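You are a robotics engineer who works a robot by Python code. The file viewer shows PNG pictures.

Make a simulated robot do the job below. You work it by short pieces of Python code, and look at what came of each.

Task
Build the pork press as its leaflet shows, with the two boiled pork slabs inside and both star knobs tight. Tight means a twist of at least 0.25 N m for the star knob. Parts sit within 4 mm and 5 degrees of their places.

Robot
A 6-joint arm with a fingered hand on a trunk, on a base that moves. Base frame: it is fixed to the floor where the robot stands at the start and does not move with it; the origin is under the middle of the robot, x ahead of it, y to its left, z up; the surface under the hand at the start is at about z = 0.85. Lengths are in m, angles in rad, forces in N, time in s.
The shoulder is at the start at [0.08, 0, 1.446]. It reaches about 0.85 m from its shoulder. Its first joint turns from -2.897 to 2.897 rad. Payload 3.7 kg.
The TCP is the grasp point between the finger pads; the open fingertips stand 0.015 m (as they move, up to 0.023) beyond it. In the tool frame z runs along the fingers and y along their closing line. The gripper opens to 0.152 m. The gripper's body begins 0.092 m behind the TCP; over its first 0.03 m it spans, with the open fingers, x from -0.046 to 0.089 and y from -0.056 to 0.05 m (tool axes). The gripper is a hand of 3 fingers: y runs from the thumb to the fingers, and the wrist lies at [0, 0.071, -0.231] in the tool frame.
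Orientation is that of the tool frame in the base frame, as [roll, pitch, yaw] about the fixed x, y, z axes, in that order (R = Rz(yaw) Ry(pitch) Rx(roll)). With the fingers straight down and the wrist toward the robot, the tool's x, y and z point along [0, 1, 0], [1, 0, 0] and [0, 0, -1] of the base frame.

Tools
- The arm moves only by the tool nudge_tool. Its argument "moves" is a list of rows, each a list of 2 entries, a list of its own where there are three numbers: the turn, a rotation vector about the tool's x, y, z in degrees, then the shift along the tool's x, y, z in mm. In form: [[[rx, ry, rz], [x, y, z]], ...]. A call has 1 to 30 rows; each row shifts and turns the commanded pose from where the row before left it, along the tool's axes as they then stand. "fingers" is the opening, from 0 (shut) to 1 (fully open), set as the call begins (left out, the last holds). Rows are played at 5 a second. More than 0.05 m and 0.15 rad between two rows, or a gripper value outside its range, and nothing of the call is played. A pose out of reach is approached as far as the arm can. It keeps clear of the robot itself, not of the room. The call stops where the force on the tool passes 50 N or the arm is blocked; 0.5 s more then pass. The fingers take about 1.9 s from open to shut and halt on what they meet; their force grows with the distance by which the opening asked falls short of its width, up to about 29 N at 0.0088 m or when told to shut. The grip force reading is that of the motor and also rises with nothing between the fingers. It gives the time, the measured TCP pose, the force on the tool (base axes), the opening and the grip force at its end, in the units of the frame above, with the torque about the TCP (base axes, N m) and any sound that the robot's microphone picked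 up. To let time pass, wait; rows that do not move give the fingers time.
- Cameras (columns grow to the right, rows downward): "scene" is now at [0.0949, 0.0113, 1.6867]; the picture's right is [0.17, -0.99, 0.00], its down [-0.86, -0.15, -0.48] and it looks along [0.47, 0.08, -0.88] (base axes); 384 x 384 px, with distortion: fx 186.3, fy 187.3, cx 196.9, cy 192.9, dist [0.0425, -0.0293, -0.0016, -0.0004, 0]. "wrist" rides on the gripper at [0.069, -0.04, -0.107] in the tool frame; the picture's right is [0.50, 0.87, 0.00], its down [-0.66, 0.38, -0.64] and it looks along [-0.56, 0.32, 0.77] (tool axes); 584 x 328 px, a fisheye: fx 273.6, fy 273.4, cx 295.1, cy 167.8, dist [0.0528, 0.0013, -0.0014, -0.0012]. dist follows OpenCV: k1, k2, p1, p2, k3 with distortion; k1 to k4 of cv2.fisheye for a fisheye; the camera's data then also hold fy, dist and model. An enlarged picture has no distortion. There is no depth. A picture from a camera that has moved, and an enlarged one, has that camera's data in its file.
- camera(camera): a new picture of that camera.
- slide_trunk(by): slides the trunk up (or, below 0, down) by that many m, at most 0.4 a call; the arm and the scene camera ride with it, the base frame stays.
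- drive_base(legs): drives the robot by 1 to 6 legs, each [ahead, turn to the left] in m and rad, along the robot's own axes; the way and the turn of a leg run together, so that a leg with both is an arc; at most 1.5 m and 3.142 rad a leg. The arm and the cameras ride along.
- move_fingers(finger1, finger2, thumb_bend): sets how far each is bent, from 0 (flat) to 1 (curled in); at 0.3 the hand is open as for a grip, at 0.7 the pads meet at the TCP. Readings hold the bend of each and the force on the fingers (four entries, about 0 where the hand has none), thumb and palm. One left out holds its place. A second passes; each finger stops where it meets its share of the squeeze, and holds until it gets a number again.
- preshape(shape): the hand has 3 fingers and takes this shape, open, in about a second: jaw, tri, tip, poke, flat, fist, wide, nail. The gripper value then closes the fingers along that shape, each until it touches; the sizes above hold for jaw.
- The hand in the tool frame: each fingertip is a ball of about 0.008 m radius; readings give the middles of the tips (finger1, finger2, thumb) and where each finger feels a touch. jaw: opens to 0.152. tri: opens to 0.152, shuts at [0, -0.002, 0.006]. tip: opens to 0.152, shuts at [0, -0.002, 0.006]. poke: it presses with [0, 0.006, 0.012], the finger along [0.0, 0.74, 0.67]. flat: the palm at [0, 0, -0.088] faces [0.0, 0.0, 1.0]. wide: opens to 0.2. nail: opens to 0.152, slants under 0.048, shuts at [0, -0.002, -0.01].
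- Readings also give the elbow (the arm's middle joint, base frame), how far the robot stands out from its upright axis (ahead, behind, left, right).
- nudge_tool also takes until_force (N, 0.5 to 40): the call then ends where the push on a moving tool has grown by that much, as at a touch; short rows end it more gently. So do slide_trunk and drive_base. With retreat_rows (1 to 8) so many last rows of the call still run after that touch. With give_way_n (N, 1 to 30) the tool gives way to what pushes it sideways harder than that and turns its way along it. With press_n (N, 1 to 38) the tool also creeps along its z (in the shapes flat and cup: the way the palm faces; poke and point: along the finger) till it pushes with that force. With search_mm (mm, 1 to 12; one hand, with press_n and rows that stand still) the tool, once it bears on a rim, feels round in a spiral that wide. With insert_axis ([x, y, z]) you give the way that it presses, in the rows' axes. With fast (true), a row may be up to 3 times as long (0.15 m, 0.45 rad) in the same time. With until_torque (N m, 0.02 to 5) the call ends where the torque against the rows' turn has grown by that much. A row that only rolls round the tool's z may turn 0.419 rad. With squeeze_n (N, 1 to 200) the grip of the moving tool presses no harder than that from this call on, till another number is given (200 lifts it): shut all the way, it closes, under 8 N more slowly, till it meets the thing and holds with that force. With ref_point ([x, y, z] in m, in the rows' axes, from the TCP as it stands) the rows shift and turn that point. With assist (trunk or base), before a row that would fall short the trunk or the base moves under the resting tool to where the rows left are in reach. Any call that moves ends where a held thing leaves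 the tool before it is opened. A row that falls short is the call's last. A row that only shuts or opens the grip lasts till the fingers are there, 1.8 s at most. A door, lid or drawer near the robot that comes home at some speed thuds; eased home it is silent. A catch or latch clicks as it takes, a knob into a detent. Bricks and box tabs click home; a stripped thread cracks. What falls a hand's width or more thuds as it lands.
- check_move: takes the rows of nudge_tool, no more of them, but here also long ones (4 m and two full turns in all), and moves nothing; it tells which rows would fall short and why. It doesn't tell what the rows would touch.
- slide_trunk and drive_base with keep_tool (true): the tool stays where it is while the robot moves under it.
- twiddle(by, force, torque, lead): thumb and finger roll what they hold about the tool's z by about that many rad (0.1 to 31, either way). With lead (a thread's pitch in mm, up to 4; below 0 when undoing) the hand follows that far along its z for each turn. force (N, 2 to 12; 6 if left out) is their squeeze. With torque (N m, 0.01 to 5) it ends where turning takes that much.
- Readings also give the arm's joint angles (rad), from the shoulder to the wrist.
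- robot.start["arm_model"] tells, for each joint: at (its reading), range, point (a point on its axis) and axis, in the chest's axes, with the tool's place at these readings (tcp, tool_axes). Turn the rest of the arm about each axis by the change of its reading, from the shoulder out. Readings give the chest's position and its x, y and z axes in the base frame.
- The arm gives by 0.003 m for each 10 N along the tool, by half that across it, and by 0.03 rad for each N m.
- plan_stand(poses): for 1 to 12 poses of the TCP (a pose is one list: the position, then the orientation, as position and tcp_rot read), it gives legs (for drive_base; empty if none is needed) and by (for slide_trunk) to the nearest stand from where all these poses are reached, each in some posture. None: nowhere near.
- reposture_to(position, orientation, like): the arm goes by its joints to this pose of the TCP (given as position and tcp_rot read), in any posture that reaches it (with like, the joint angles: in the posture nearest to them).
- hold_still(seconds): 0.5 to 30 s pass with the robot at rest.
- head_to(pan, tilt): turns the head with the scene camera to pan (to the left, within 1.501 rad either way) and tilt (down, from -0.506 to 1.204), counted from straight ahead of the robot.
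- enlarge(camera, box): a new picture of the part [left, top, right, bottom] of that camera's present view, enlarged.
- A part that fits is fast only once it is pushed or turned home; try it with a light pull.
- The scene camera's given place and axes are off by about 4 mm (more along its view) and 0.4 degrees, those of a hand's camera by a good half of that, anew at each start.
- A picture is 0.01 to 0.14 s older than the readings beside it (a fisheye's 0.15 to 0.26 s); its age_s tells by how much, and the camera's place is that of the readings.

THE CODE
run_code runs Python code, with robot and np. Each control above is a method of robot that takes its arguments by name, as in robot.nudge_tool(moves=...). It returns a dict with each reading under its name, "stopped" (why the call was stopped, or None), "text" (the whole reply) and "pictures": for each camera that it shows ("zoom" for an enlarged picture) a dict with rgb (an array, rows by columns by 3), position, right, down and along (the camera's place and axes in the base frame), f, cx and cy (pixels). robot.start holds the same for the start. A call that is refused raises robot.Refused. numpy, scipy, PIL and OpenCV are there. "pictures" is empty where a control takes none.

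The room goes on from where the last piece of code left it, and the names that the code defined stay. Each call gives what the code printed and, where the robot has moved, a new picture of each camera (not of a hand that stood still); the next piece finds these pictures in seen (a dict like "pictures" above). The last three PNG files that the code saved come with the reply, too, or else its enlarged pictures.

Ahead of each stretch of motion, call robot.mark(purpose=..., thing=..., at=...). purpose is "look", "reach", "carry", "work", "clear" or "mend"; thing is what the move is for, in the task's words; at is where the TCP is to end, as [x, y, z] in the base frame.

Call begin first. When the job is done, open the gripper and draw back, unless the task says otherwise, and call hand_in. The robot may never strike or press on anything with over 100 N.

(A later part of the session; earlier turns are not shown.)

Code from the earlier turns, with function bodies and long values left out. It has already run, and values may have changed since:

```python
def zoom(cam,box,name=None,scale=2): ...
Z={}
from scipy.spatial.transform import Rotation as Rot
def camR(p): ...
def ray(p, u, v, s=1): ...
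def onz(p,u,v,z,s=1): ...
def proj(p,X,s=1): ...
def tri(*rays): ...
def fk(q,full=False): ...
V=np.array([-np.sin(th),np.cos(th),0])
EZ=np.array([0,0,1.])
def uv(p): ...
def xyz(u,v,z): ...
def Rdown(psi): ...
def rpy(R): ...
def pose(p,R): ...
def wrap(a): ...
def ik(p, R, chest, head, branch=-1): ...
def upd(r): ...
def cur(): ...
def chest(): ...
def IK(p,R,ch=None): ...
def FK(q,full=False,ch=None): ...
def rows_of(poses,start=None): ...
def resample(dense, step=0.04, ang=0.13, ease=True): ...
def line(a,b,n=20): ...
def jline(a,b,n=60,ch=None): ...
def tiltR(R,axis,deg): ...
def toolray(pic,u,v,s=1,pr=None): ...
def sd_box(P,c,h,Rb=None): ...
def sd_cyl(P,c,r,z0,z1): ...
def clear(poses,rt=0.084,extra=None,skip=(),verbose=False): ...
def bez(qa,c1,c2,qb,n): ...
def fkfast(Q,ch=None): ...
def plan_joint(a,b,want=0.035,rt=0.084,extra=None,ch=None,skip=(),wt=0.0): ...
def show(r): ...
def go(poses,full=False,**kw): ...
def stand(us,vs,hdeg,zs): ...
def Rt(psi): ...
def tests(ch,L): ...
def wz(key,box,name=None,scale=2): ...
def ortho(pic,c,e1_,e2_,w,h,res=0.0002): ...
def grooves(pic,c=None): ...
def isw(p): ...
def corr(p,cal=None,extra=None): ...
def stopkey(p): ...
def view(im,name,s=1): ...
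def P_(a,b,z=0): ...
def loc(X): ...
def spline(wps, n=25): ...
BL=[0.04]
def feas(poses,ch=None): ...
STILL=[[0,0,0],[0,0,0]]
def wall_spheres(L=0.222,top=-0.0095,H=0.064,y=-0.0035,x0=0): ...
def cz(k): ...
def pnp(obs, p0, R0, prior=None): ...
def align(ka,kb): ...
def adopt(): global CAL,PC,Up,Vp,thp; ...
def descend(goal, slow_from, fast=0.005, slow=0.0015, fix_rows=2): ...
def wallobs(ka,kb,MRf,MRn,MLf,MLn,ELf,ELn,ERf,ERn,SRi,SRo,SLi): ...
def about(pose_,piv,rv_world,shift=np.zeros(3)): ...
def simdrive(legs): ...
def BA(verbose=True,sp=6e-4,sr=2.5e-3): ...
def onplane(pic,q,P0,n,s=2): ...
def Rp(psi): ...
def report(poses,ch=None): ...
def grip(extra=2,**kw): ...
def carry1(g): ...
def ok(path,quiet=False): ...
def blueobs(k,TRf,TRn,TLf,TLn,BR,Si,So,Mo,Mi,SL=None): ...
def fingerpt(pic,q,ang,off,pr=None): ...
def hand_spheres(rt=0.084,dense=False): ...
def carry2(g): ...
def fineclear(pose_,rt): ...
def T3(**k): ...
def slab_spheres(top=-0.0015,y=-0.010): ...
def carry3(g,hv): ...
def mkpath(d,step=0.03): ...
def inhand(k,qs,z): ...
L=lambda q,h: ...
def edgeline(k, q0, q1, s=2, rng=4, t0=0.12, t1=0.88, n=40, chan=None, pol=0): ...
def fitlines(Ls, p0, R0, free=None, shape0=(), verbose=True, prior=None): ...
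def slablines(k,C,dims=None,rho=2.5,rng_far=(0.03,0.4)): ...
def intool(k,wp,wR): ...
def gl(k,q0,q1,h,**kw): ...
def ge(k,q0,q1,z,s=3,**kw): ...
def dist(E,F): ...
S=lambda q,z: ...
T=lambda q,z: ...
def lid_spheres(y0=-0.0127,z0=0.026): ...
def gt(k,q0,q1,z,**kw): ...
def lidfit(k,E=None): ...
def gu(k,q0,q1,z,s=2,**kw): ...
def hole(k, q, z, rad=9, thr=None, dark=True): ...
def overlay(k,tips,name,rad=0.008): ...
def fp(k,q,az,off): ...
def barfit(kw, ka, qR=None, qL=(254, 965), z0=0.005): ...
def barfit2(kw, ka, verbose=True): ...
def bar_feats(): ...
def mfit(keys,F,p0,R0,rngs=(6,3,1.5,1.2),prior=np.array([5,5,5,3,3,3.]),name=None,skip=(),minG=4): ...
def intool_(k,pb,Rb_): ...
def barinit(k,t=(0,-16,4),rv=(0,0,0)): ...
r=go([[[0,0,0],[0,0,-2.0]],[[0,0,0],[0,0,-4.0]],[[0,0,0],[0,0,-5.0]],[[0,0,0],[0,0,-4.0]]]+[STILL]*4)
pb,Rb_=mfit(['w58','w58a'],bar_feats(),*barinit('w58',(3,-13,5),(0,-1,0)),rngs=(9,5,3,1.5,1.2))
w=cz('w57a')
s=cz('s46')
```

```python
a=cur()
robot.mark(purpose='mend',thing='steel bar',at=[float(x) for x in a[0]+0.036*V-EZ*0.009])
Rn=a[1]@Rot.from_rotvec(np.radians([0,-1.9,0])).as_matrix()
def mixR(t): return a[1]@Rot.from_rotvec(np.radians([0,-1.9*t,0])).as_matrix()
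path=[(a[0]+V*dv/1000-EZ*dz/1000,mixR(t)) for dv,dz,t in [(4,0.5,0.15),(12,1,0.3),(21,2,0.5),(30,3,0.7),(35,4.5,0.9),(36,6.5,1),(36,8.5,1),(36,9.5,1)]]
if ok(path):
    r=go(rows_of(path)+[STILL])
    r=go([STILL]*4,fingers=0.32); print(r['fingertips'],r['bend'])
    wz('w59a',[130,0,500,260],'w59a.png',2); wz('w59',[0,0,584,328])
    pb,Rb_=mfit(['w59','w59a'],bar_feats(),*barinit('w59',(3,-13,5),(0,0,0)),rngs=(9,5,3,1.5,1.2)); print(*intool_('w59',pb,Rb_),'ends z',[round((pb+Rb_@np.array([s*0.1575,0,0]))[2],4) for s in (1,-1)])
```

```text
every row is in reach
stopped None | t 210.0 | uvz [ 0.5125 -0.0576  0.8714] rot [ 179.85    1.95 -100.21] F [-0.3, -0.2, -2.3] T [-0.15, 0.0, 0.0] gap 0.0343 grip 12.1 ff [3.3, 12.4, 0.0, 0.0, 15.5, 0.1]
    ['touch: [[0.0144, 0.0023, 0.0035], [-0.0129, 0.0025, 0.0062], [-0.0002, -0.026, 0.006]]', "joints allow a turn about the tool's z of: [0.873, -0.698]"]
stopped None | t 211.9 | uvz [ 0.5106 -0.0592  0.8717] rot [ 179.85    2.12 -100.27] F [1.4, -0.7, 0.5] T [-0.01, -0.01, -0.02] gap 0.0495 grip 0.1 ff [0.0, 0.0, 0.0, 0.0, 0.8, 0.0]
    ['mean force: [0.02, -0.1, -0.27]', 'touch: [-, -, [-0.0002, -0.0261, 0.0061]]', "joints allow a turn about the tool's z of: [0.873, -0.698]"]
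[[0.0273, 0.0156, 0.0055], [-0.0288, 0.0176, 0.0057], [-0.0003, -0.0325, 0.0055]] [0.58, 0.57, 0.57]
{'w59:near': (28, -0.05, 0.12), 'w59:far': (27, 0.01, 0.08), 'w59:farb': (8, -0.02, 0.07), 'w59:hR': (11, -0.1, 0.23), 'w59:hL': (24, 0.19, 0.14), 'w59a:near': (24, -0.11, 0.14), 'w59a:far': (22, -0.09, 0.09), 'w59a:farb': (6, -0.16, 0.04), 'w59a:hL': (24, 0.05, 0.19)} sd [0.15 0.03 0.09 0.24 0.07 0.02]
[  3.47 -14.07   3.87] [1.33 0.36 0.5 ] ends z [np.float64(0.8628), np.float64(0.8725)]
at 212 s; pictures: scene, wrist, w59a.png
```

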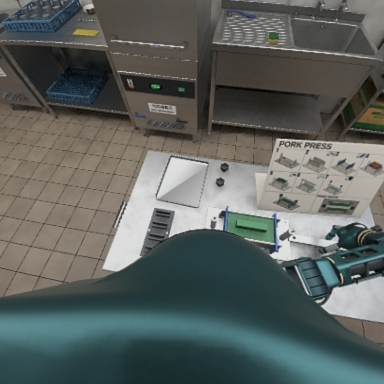

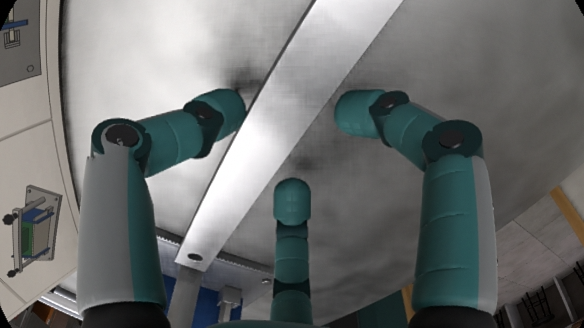

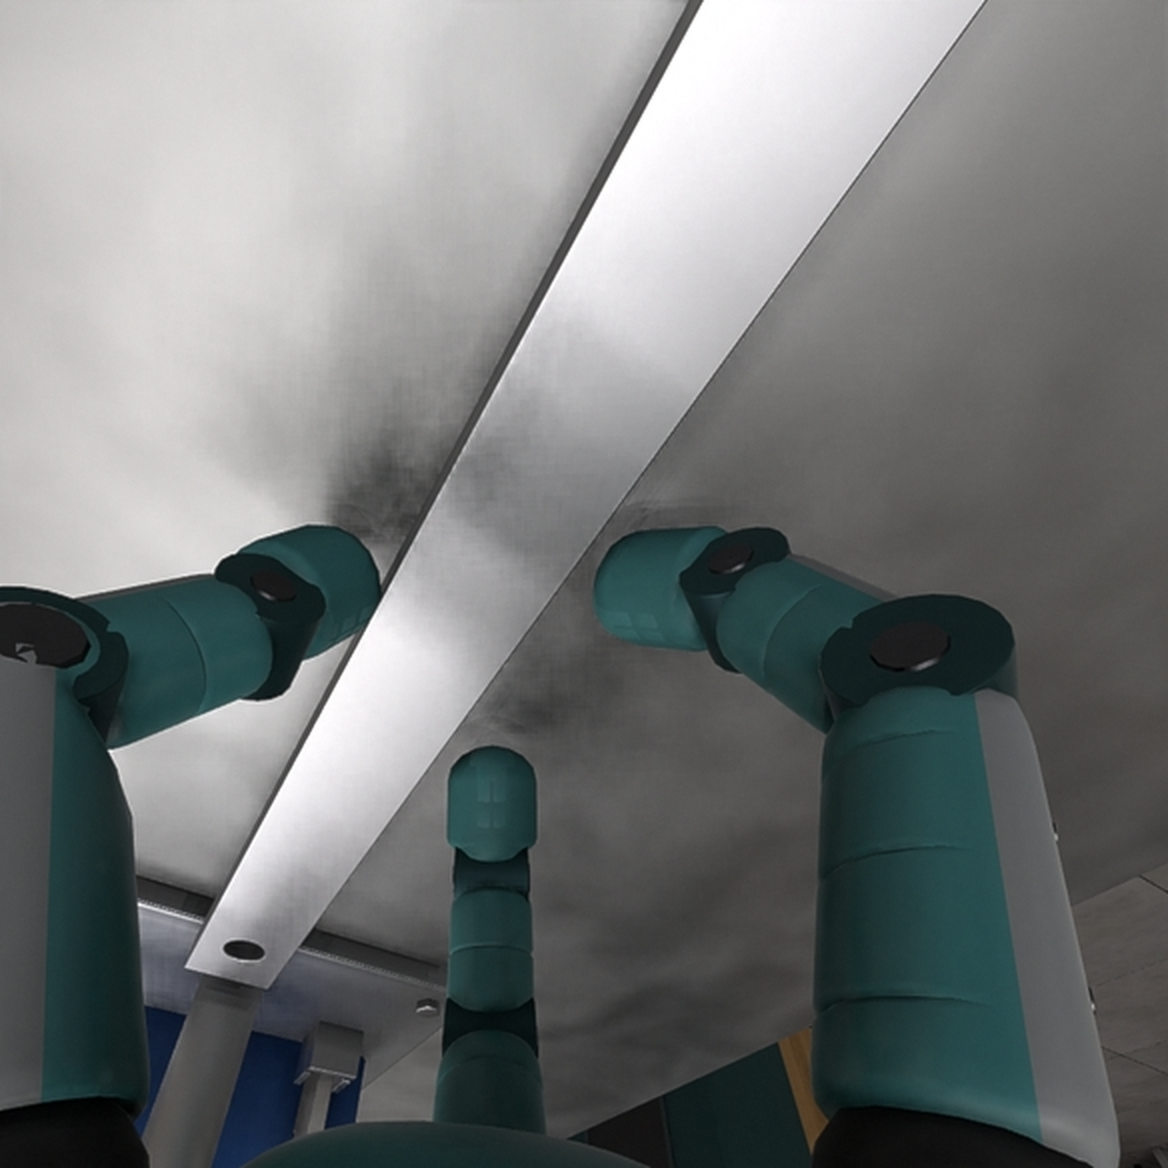

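```python
r=go([[[0,0,0.25],[1.5,-2.5,0.3]],[[0,0,0.25],[2.0,-1.5,1.6]],[[0,0,0],[0,0,1.7]],STILL,STILL,STILL]); print(r['fingertips'])
wz('w60a',[130,0,500,260]); wz('w60',[0,0,584,328])
pb,Rb_=mfit(['w60','w60a'],bar_feats(),*barinit('w60',(0,-10,0.3),(1,0.3,0)),rngs=(9,5,3,1.5,1.2)); t_,rv_=intool_('w60',pb,Rb_); print(t_,rv_)
if abs(t_[0])<1.6 and -12<t_[1]<-7.5 and t_[2]<1.5 and r.get('touch') is None:
    r=go([STILL]*2,fingers=0.0,squeeze_n=15); print(r['fingertips'],r['bend'])
    r=go([STILL]*5); print(r['fingertips'],r['bend'])
    wz('w61a',[130,0,500,260],'w61a.png',2); wz('w61',[0,0,584,328])
    pb,Rb_=mfit(['w61','w61a'],bar_feats(),*barinit('w61',(0,-13,0.3),(1,0.3,0)),rngs=(9,5,3,1.5,1.2)); print(*intool_('w61',pb,Rb_))
```

```text
stopped None | t 213.2 | uvz [ 0.5146 -0.0603  0.8685] rot [ 179.85    1.72 -100.9 ] F [0.4, 0.7, -0.3] T [-0.01, -0.03, 0.0] gap 0.049 grip 0.0 ff [0.1, 0.0, 0.1, 0.1, 0.0, 0.0]
    ['mean force: [0.13, -0.06, -0.04]', "joints allow a turn about the tool's z of: [0.873, -0.524]"]
[[0.0273, 0.0156, 0.0055], [-0.0288, 0.0176, 0.0057], [-0.0003, -0.0325, 0.0055]]
{'w60:near': (28, -0.05, 0.14), 'w60:far': (27, -0.03, 0.09), 'w60:farb': (8, 0.02, 0.03), 'w60:hR': (15, -0.16, 0.21), 'w60:hL': (24, 0.2, 0.12), 'w60a:near': (24, -0.12, 0.16), 'w60a:far': (22, -0.09, 0.13), 'w60a:farb': (6, -0.18, 0.06), 'w60a:hL': (24, 0.06, 0.17)} sd [0.15 0.03 0.09 0.24 0.07 0.02]
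[ 0.82 -9.65  0.19] [ 1.13  0.22 -0.12]
stopped None | t 214.5 | uvz [ 0.5145 -0.0601  0.8686] rot [ 179.97    1.66 -100.61] F [0.0, -0.1, 0.0] T [-0.03, 0.0, 0.0] gap 0.0365 grip 10.6 ff [0.1, 1.9, 0.0, 0.0, 1.1, 0.1]
    ['mean force: [0.07, 0.21, 0.08]', 'touch: [-, [-0.019, 0.0036, 0.0071], [-0.0002, -0.0248, 0.0074]]', "joints allow a turn about the tool's z of: [0.873, -0.524]"]
[[0.0252, 0.0151, 0.0062], [-0.0193, 0.0107, 0.0071], [-0.0006, -0.0309, 0.0068]] [0.59, 0.62, 0.59]
stopped None | t 216.0 | uvz [ 0.5147 -0.0604  0.868 ] rot [ 179.85    1.55 -100.78] F [-0.7, 0.5, -1.2] T [-0.04, -0.01, 0.02] gap 0.0355 grip 15.0 ff [6.9, 10.3, 0.1, 0.0, 16.9, 0.0]
    ['mean force: [-0.62, 0.23, 0.11]', 'touch: [[0.016, 0.0035, 0.0028], [-0.015, 0.0031, 0.0053], [0.0004, -0.0251, 0.0062]]', "joints allow a turn about the tool's z of: [0.873, -0.524]"]
[[0.0162, 0.0086, 0.0027], [-0.0149, 0.0084, 0.004], [-0.0003, -0.0299, 0.0062]] [0.66, 0.66, 0.59]
{'w61:near': (28, -0.07, 0.12), 'w61:far': (27, 0.04, 0.09), 'w61:farb': (8, -0.12, 0.11), 'w61:hR': (11, -0.16, 0.24), 'w61:hL': (24, 0.24, 0.1), 'w61a:near': (24, -0.12, 0.14), 'w61a:far': (22, -0.09, 0.1), 'w61a:farb': (6, -0.09, 0.06), 'w61a:hL': (24, 0.02, 0.2)} sd [0.14 0.03 0.08 0.24 0.06 0.02]
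[  2.75 -13.04  -1.05] [-1.13 -0.    0.64]
at 216 s; pictures: scene, wrist, w61a.png
```

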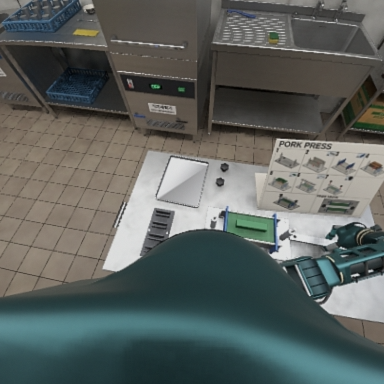

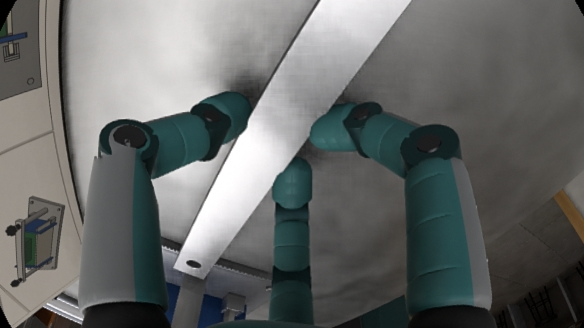

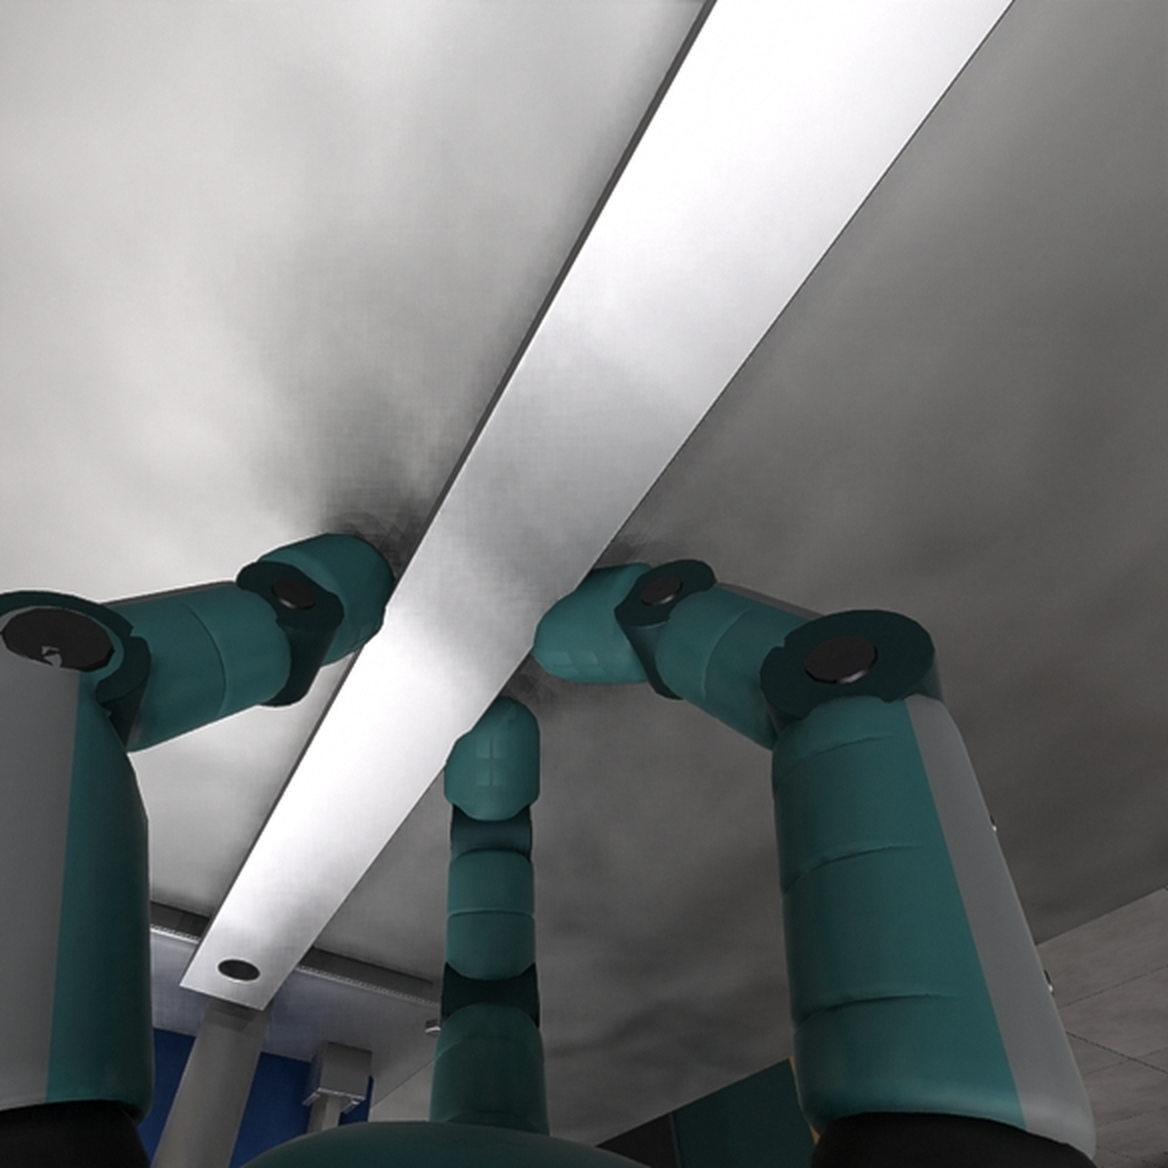

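```python
a=cur()
robot.mark(purpose='carry',thing='steel bar',at=[float(x) for x in P_(-0.013,0,0.10)])
Rl_=lambda t:a[1]@Rot.from_rotvec(np.radians([0,1.55*t,0])).as_matrix()
path=[(a[0]-V*dv/1000+EZ*dz/1000,Rl_(t)) for dv,dz,t in [(0,2,0),(1,6,0.2),(3,12,0.5),(5,18,0.8),(6,22,1)]]
r=go(rows_of(path)+[STILL]*4); print(r['fingertips'],r['bend'])
wz('w62a',[130,0,500,260],'w62a.png',2); wz('w62',[0,0,584,328])
pb,Rb_=mfit(['w62','w62a'],bar_feats(),*barinit('w62',(2.7,-13,0),(0,-1,0.5)),rngs=(9,5,3,1.5,1.2)); print(*intool_('w62',pb,Rb_),'ends z',[round((pb+Rb_@np.array([s*0.1575,0,0]))[2],4) for s in (1,-1)])
```

```text
stopped None | t 218.3 | uvz [ 0.516  -0.0675  0.8893] rot [ 179.51    0.34 -100.78] F [-0.7, -0.1, -2.9] T [0.02, 0.05, -0.01] gap 0.0352 grip 15.3 ff [6.4, 10.9, 0.0, 0.0, 17.3, 0.1]
    ['mean force: [-0.35, 0.1, -2.44]', 'touch: [[0.0166, 0.0028, 0.0029], [-0.0157, 0.0032, 0.0046], [-0.0001, -0.0242, 0.0071]]', "joints allow a turn about the tool's z of: [0.873, -0.698]"]
[[0.0162, 0.0086, 0.0027], [-0.0141, 0.0089, 0.0047], [-0.0003, -0.0299, 0.0062]] [0.66, 0.66, 0.59]
{'w62:near': (28, -0.07, 0.1), 'w62:far': (27, -0.0, 0.1), 'w62:farb': (8, -0.14, 0.15), 'w62:hR': (11, -0.19, 0.25), 'w62:hL': (24, 0.19, 0.11), 'w62a:near': (24, -0.13, 0.14), 'w62a:far': (22, -0.11, 0.11), 'w62a:farb': (5, -0.17, 0.07), 'w62a:hL': (24, -0.05, 0.18)} sd [0.15 0.03 0.08 0.26 0.07 0.02]
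[  1.18 -12.04  -1.21] [-0.97 -0.47  0.67] ends z [np.float64(0.8882), np.float64(0.8926)]
at 218 s; pictures: scene, wrist, w62a.png
```

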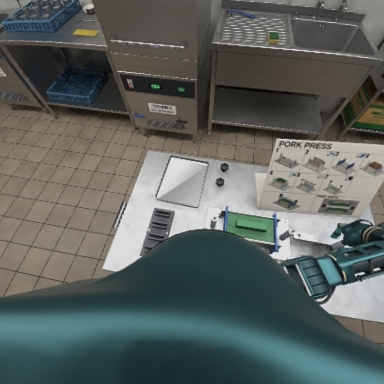

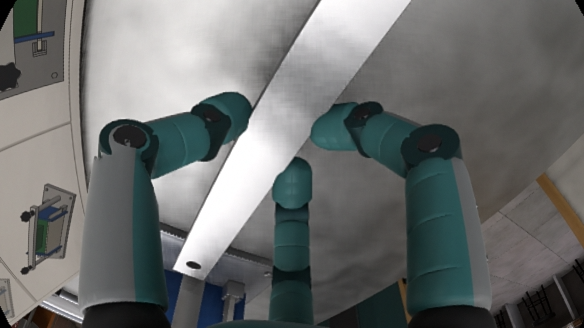

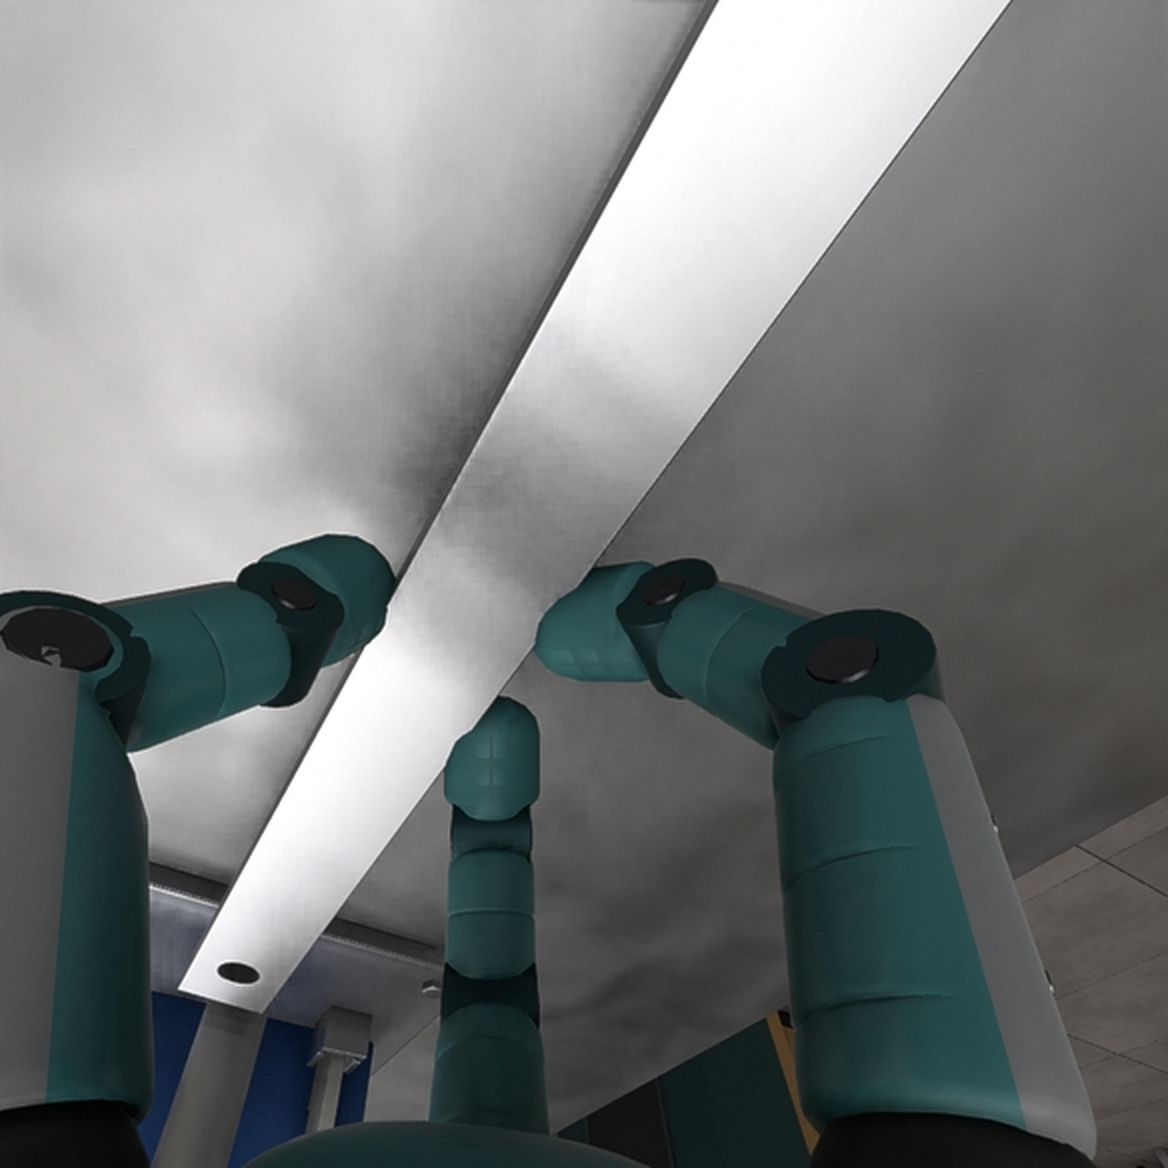

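```python
c0,h0=chest(); print(c0[2])
for zs in (1.40,1.415,1.43):
    c=c0.copy(); c[2]=zs; print('--- shoulder',zs)
    for n,(u_,v_,zz) in {'k1':(0.7253,0.3847,(0.882,0.93)),'k2':(0.8116,0.3731,(0.882,0.93)),'pL':(0.52,0.3916,(0.988,1.02)),'pR':(0.519,0.1166,(0.988,1.02))}.items():
        o=[]
        for ps in range(90,271,15):
            m=[ik(xyz(u_,v_,z),Rt(ps),c,h0) for z in zz]
            o.append('%d:%.2f/%.3f/q6 %.1f'%(ps,min(x[1] for x in m),min(x[2] for x in m),m[0][0][6]))
        print(n,' '.join(o))
```

```text
1.3494
--- shoulder 1.4
k1 90:0.18/0.050/q6 -1.5 105:0.31/0.066/q6 -1.8 120:0.44/0.081/q6 -2.0 135:0.56/0.094/q6 -2.3 150:0.39/0.104/q6 -2.5 165:0.11/0.110/q6 -2.9 180:-0.09/0.112/q6 3.1 195:0.20/0.109/q6 2.8 210:0.47/0.101/q6 2.5 225:0.52/0.090/q6 2.2 240:0.40/0.077/q6 1.9 255:0.27/0.061/q6 1.7 270:0.14/0.046/q6 1.5
k2 90:0.20/-0.024/q6 -1.3 105:0.20/-0.008/q6 -1.5 120:0.53/0.008/q6 -1.8 135:0.73/0.021/q6 -2.1 150:0.44/0.031/q6 -2.5 165:0.12/0.037/q6 -2.8 180:-0.07/0.039/q6 3.1 195:0.26/0.035/q6 2.7 210:0.57/0.028/q6 2.3 225:0.66/0.016/q6 2.0 240:0.35/0.002/q6 1.7 255:0.20/-0.014/q6 1.4 270:0.20/-0.031/q6 1.2
pL 90:-0.32/0.278/q6 -2.0 105:-0.20/0.293/q6 -2.2 120:-0.08/0.307/q6 -2.3 135:0.02/0.320/q6 -2.5 150:0.02/0.331/q6 -2.7 165:-0.00/0.337/q6 -2.9 180:-0.10/0.338/q6 3.1 195:0.01/0.335/q6 2.9 210:0.04/0.328/q6 2.6 225:-0.01/0.316/q6 2.4 240:-0.12/0.303/q6 2.3 255:-0.24/0.288/q6 2.1 270:-0.36/0.273/q6 2.0
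pR 90:0.16/0.218/q6 -2.5 105:0.23/0.229/q6 -2.7 120:0.05/0.236/q6 -2.9 135:-0.11/0.238/q6 3.1 150:0.10/0.235/q6 2.9 165:0.22/0.227/q6 2.6 180:0.14/0.215/q6 2.4 195:0.03/0.200/q6 2.2 210:-0.08/0.184/q6 2.0 225:-0.21/0.167/q6 1.8 240:-0.34/0.151/q6 1.6 255:-0.47/0.137/q6 1.4 270:-0.60/0.125/q6 1.2
--- shoulder 1.415
k1 90:0.22/0.042/q6 -1.5 105:0.35/0.058/q6 -1.7 120:0.48/0.073/q6 -2.0 135:0.60/0.085/q6 -2.2 150:0.41/0.095/q6 -2.5 165:0.12/0.101/q6 -2.8 180:-0.09/0.103/q6 3.1 195:0.21/0.100/q6 2.7 210:0.50/0.093/q6 2.4 225:0.57/0.082/q6 2.1 240:0.44/0.068/q6 1.9 255:0.31/0.053/q6 1.7 270:0.19/0.038/q6 1.4
k2 90:0.20/-0.031/q6 -1.3 105:0.20/-0.015/q6 -1.5 120:0.29/0.001/q6 -1.7 135:0.63/0.014/q6 -2.1 150:0.47/0.024/q6 -2.4 165:0.13/0.030/q6 -2.8 180:-0.07/0.031/q6 3.1 195:0.27/0.028/q6 2.7 210:0.60/0.020/q6 2.3 225:0.54/0.009/q6 1.9 240:0.20/-0.006/q6 1.6 255:0.20/-0.021/q6 1.4 270:0.20/-0.038/q6 1.2
pL 90:-0.29/0.269/q6 -1.9 105:-0.16/0.284/q6 -2.1 120:-0.03/0.298/q6 -2.3 135:0.08/0.311/q6 -2.5 150:0.06/0.320/q6 -2.7 165:0.03/0.326/q6 -2.9 180:-0.10/0.328/q6 3.1 195:0.04/0.325/q6 2.8 210:0.07/0.318/q6 2.6 225:0.04/0.307/q6 2.4 240:-0.07/0.294/q6 2.2 255:-0.20/0.279/q6 2.0 270:-0.33/0.264/q6 1.9
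pR 90:0.21/0.211/q6 -2.5 105:0.28/0.222/q6 -2.7 120:0.06/0.228/q6 -2.9 135:-0.11/0.230/q6 3.1 150:0.12/0.227/q6 2.9 165:0.27/0.219/q6 2.6 180:0.18/0.208/q6 2.4 195:0.07/0.193/q6 2.2 210:-0.05/0.177/q6 2.0 225:-0.18/0.161/q6 1.8 240:-0.31/0.145/q6 1.6 255:-0.44/0.131/q6 1.4 270:-0.57/0.119/q6 1.1
--- shoulder 1.43
k1 90:0.27/0.034/q6 -1.4 105:0.39/0.050/q6 -1.7 120:0.53/0.064/q6 -1.9 135:0.65/0.077/q6 -2.2 150:0.43/0.086/q6 -2.5 165:0.13/0.092/q6 -2.8 180:-0.09/0.094/q6 3.1 195:0.22/0.091/q6 2.7 210:0.52/0.084/q6 2.4 225:0.61/0.073/q6 2.1 240:0.49/0.060/q6 1.9 255:0.35/0.045/q6 1.6 270:0.23/0.030/q6 1.4
k2 90:0.20/-0.038/q6 -1.3 105:0.20/-0.022/q6 -1.4 120:0.20/-0.007/q6 -1.6 135:0.48/0.006/q6 -2.0 150:0.49/0.016/q6 -2.4 165:0.15/0.022/q6 -2.8 180:-0.06/0.023/q6 3.1 195:0.29/0.020/q6 2.6 210:0.60/0.012/q6 2.2 225:0.31/0.001/q6 1.8 240:0.20/-0.013/q6 1.6 255:0.20/-0.029/q6 1.4 270:0.20/-0.045/q6 1.2
pL 90:-0.25/0.260/q6 -1.9 105:-0.11/0.275/q6 -2.1 120:0.02/0.288/q6 -2.2 135:0.13/0.301/q6 -2.4 150:0.10/0.310/q6 -2.6 165:0.07/0.316/q6 -2.9 180:-0.10/0.317/q6 3.1 195:0.08/0.314/q6 2.8 210:0.11/0.307/q6 2.6 225:0.10/0.297/q6 2.4 240:-0.03/0.284/q6 2.2 255:-0.16/0.270/q6 2.0 270:-0.30/0.255/q6 1.8
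pR 90:0.25/0.203/q6 -2.4 105:0.30/0.214/q6 -2.7 120:0.07/0.220/q6 -2.9 135:-0.11/0.222/q6 3.1 150:0.13/0.219/q6 2.8 165:0.32/0.211/q6 2.6 180:0.23/0.200/q6 2.4 195:0.11/0.186/q6 2.2 210:-0.01/0.170/q6 2.0 225:-0.14/0.154/q6 1.8 240:-0.28/0.138/q6 1.6 255:-0.41/0.124/q6 1.3 270:-0.53/0.113/q6 1.1
at 218 s; pictures: none, as the robot has not moved
```

```python
BT=12.0
pb,Rb_=mfit(['w62','w62a'],bar_feats(),pb,Rb_); t_,rv_=intool_('w62',pb,Rb_); print(t_,rv_)
tb=np.array([0.0018,-0.0125,-0.0011]); Rtb=Rot.from_rotvec(np.radians(rv_)).as_matrix()
def tool_for_bar(pbar,Rbar): 
    R=Rbar@Rtb.T; return pbar-R@tb,R
def bar_spheres():
    return np.array([list(tb+Rtb@np.array([x,y,0.006]))+[0.006] for x in np.linspace(-0.152,0.152,39) for y in (-0.008,0.008)])
r=upd(robot.slide_trunk(by=0.07)); show(r)
a=cur(); hv=tool_for_bar(P_(0,0,0.1105+0.012+0.007),Rp(180)); print(uv(hv[0]))
BL[0]=0.025
wps=[a,(np.r_[a[0][:2],1.010],a[1]),(np.r_[hv[0][:2],1.010],hv[1]),hv]
d=spline(wps); print(clear(d,rt=0.03,extra=bar_spheres()))
path=resample(d,0.022,0.1); print(len(path),feas(path))
if ok(path):
    r=go(rows_of(path)+[STILL]*4); print(loc(cur()[0]))
    wz('w63a',[130,0,500,260],'w63a.png',2); wz('w63',[0,0,584,328],'w63.png',2)
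    pb,Rb_=mfit(['w63','w63a'],bar_feats(),*barinit('w63',tb*1000,rv_),rngs=(6,3,1.5,1.2)); print(*intool_('w63',pb,Rb_),'holes',[loc(pb+Rb_@np.array([s*0.1375,0,0.012])).round(1) for s in (1,-1)])
```

```text
{'w62:near': (28, -0.05, 0.09), 'w62:far': (27, -0.01, 0.09), 'w62:farb': (8, -0.11, 0.13), 'w62:hR': (11, -0.14, 0.25), 'w62:hL': (24, 0.21, 0.1), 'w62a:near': (24, -0.09, 0.13), 'w62a:far': (22, -0.08, 0.08), 'w62a:farb': (5, -0.1, 0.05), 'w62a:hL': (24, -0.01, 0.17)} sd [0.15 0.03 0.08 0.23 0.07 0.02]
[  1.32 -12.02  -1.13] [-1.29 -0.53  0.68]
stopped None | t 219.7 | uvz [ 0.5163 -0.0663  0.9599] rot [ 179.51    0.34 -100.78] F [-0.9, 0.0, -2.8] T [0.01, 0.05, -0.01] gap 0.0352 grip 14.7 ff [6.3, 10.9, 0.0, 0.1, 17.5, 0.0]
[0.5069 0.2558 0.9891]
{'table': (0.0891, 0), 'leaflet': (0.1257, 0), 'postR': (0.0069, 123), 'postL': (0.0069, 123), 'rack': (0.1934, 123), 'clips': (0.089, 0), 'wallF': (0.0558, 123), 'wallN': (0.0509, 123), 'blueL': (0.0535, 123), 'blueR': (0.0535, 123), 'knobs': (0.1963, 123)}
19 (np.float64(0.187), np.float64(0.0534))
every row is in reach
stopped None | t 224.8 | uvz [0.5058 0.2553 0.9872] rot [-178.59   -0.46 -100.32] F [1.1, -0.6, -3.3] T [-0.01, 0.01, -0.01] gap 0.0357 grip 14.8 ff [6.6, 10.6, 0.0, 0.0, 17.4, 0.0]
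    ['mean force: [0.18, 0.0, -2.82]', 'touch: [[0.0157, 0.0028, 0.0041], [-0.0153, 0.0026, 0.0052], [0.0002, -0.025, 0.0059]]', "joints allow a turn about the tool's z of: [0.349, -0.698]"]
[-13.6495   1.1286 126.1837]
{'w63:near': (28, -0.08, 0.17), 'w63:far': (27, -0.05, 0.13), 'w63:farb': (1, -0.13, 0.0), 'w63:hR': (11, -0.1, 0.24), 'w63:hL': (24, 0.2, 0.07), 'w63a:near': (24, -0.12, 0.18), 'w63a:far': (22, -0.05, 0.09), 'w63a:farb': (1, -0.38, 0.0), 'w63a:hL': (24, -0.0, 0.17)} sd [0.19 0.03 0.11 0.38 0.09 0.02]
[  2.35 -11.3   -0.21] [-1.54 -0.43  0.63] holes [array([  -2.4, -138.6,  114.7]), array([ -2.3, 136.4, 114.6])]
at 225 s; pictures: scene, wrist, w63a.png, w63.png
```

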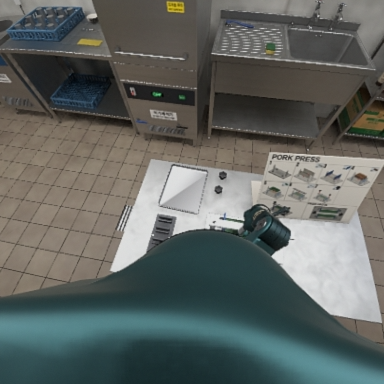

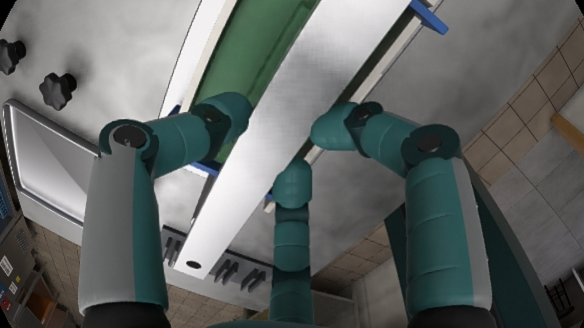

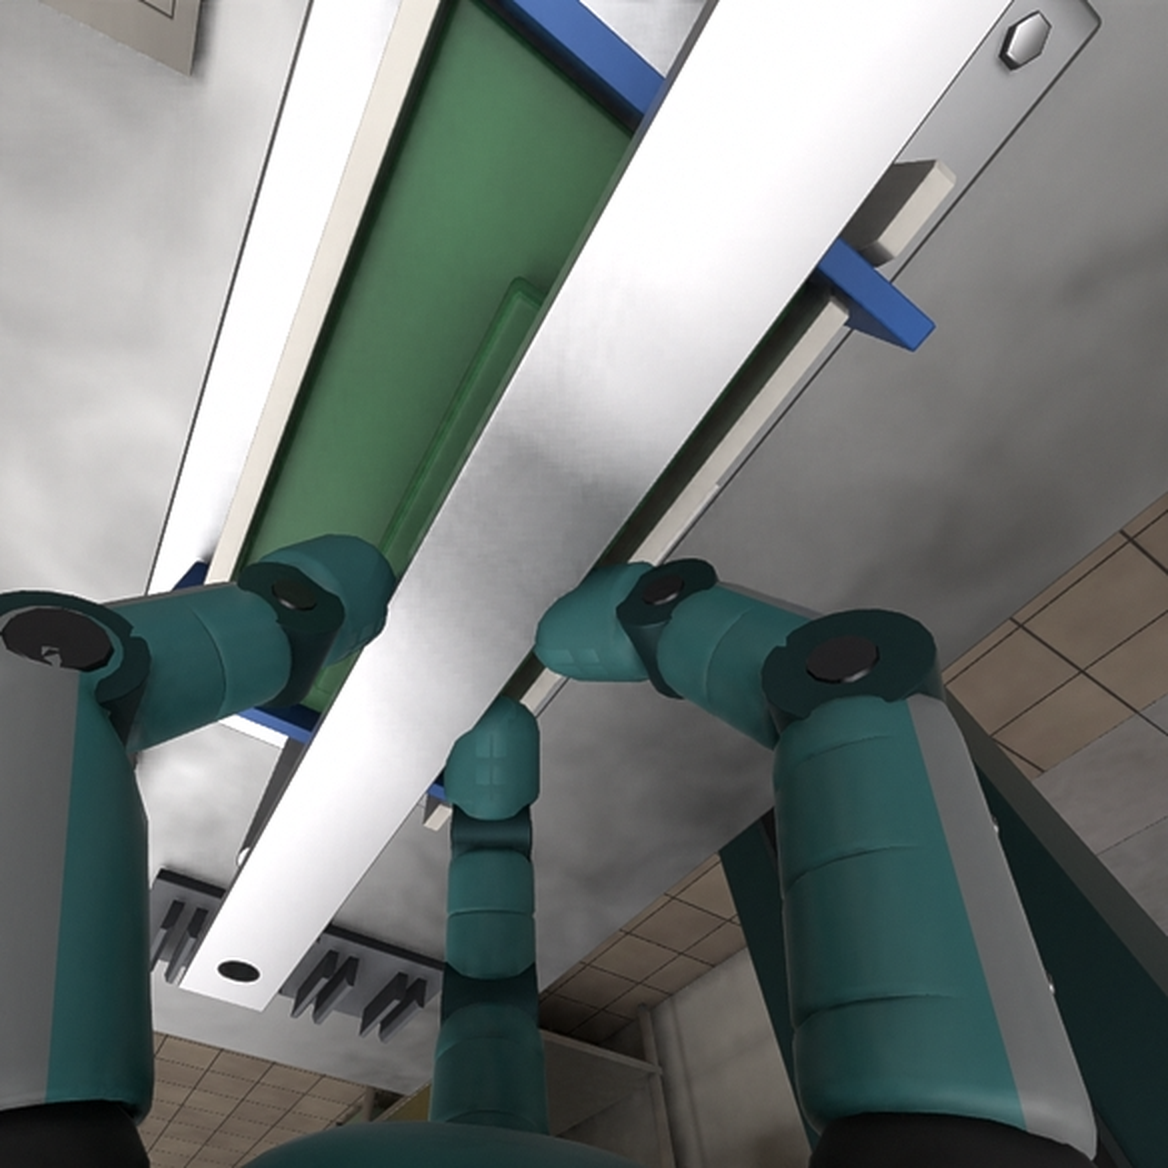

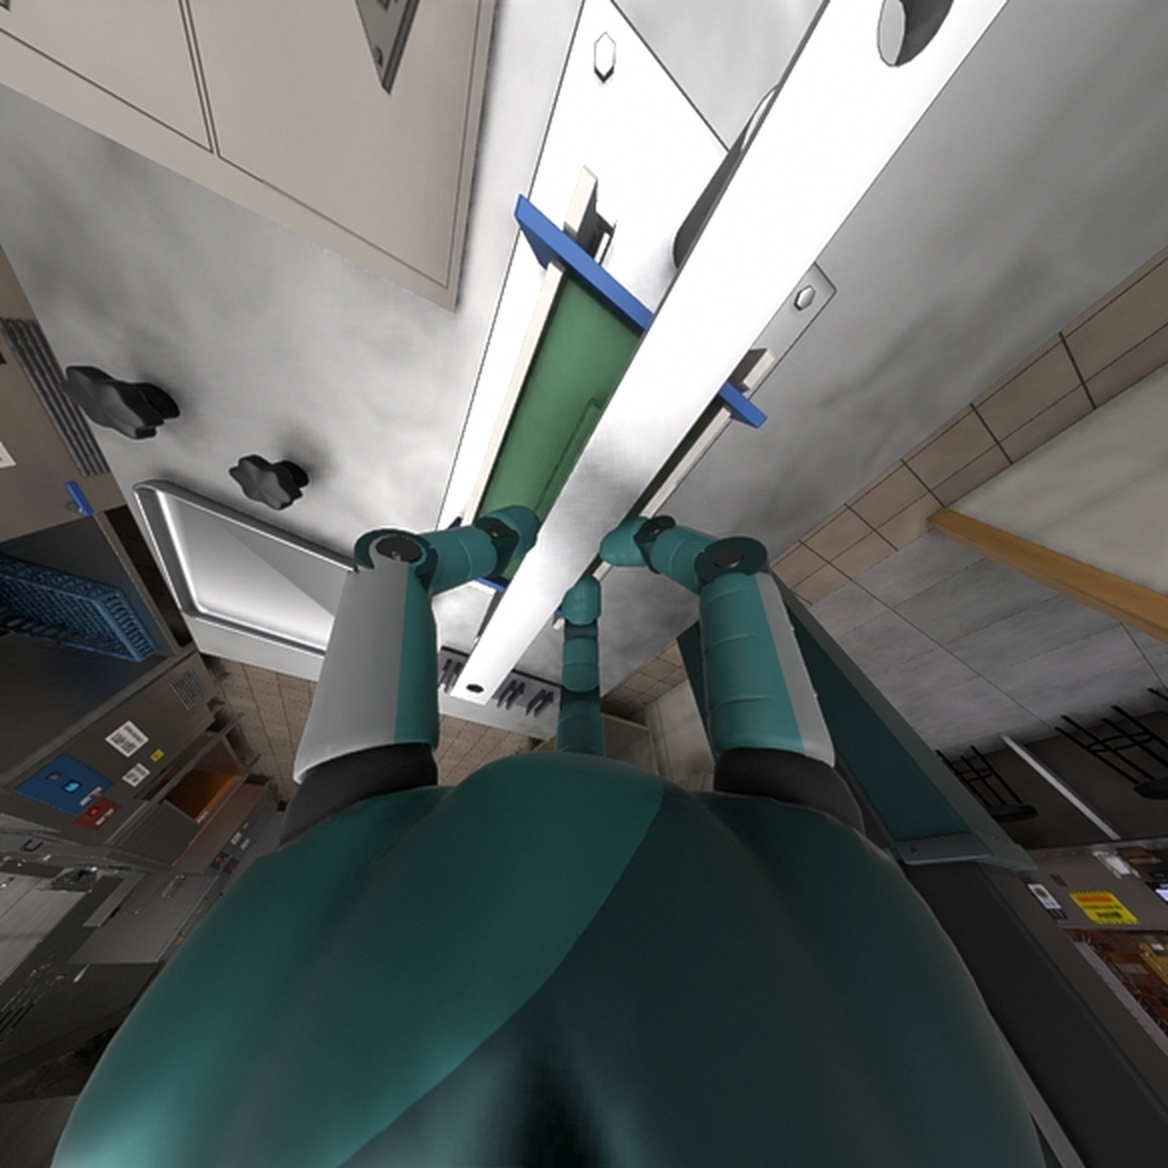

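```python
wz('w63r',[230,0,584,2],'w63r.png',2); wz('w63l',[150,190,270,290],'w63l.png',2)
Z['s63']=zoom('scene',[190,195,254,259],'s63.png',3)
```

```text
at 225 s; pictures: w63r.png, w63l.png, s63.png
```

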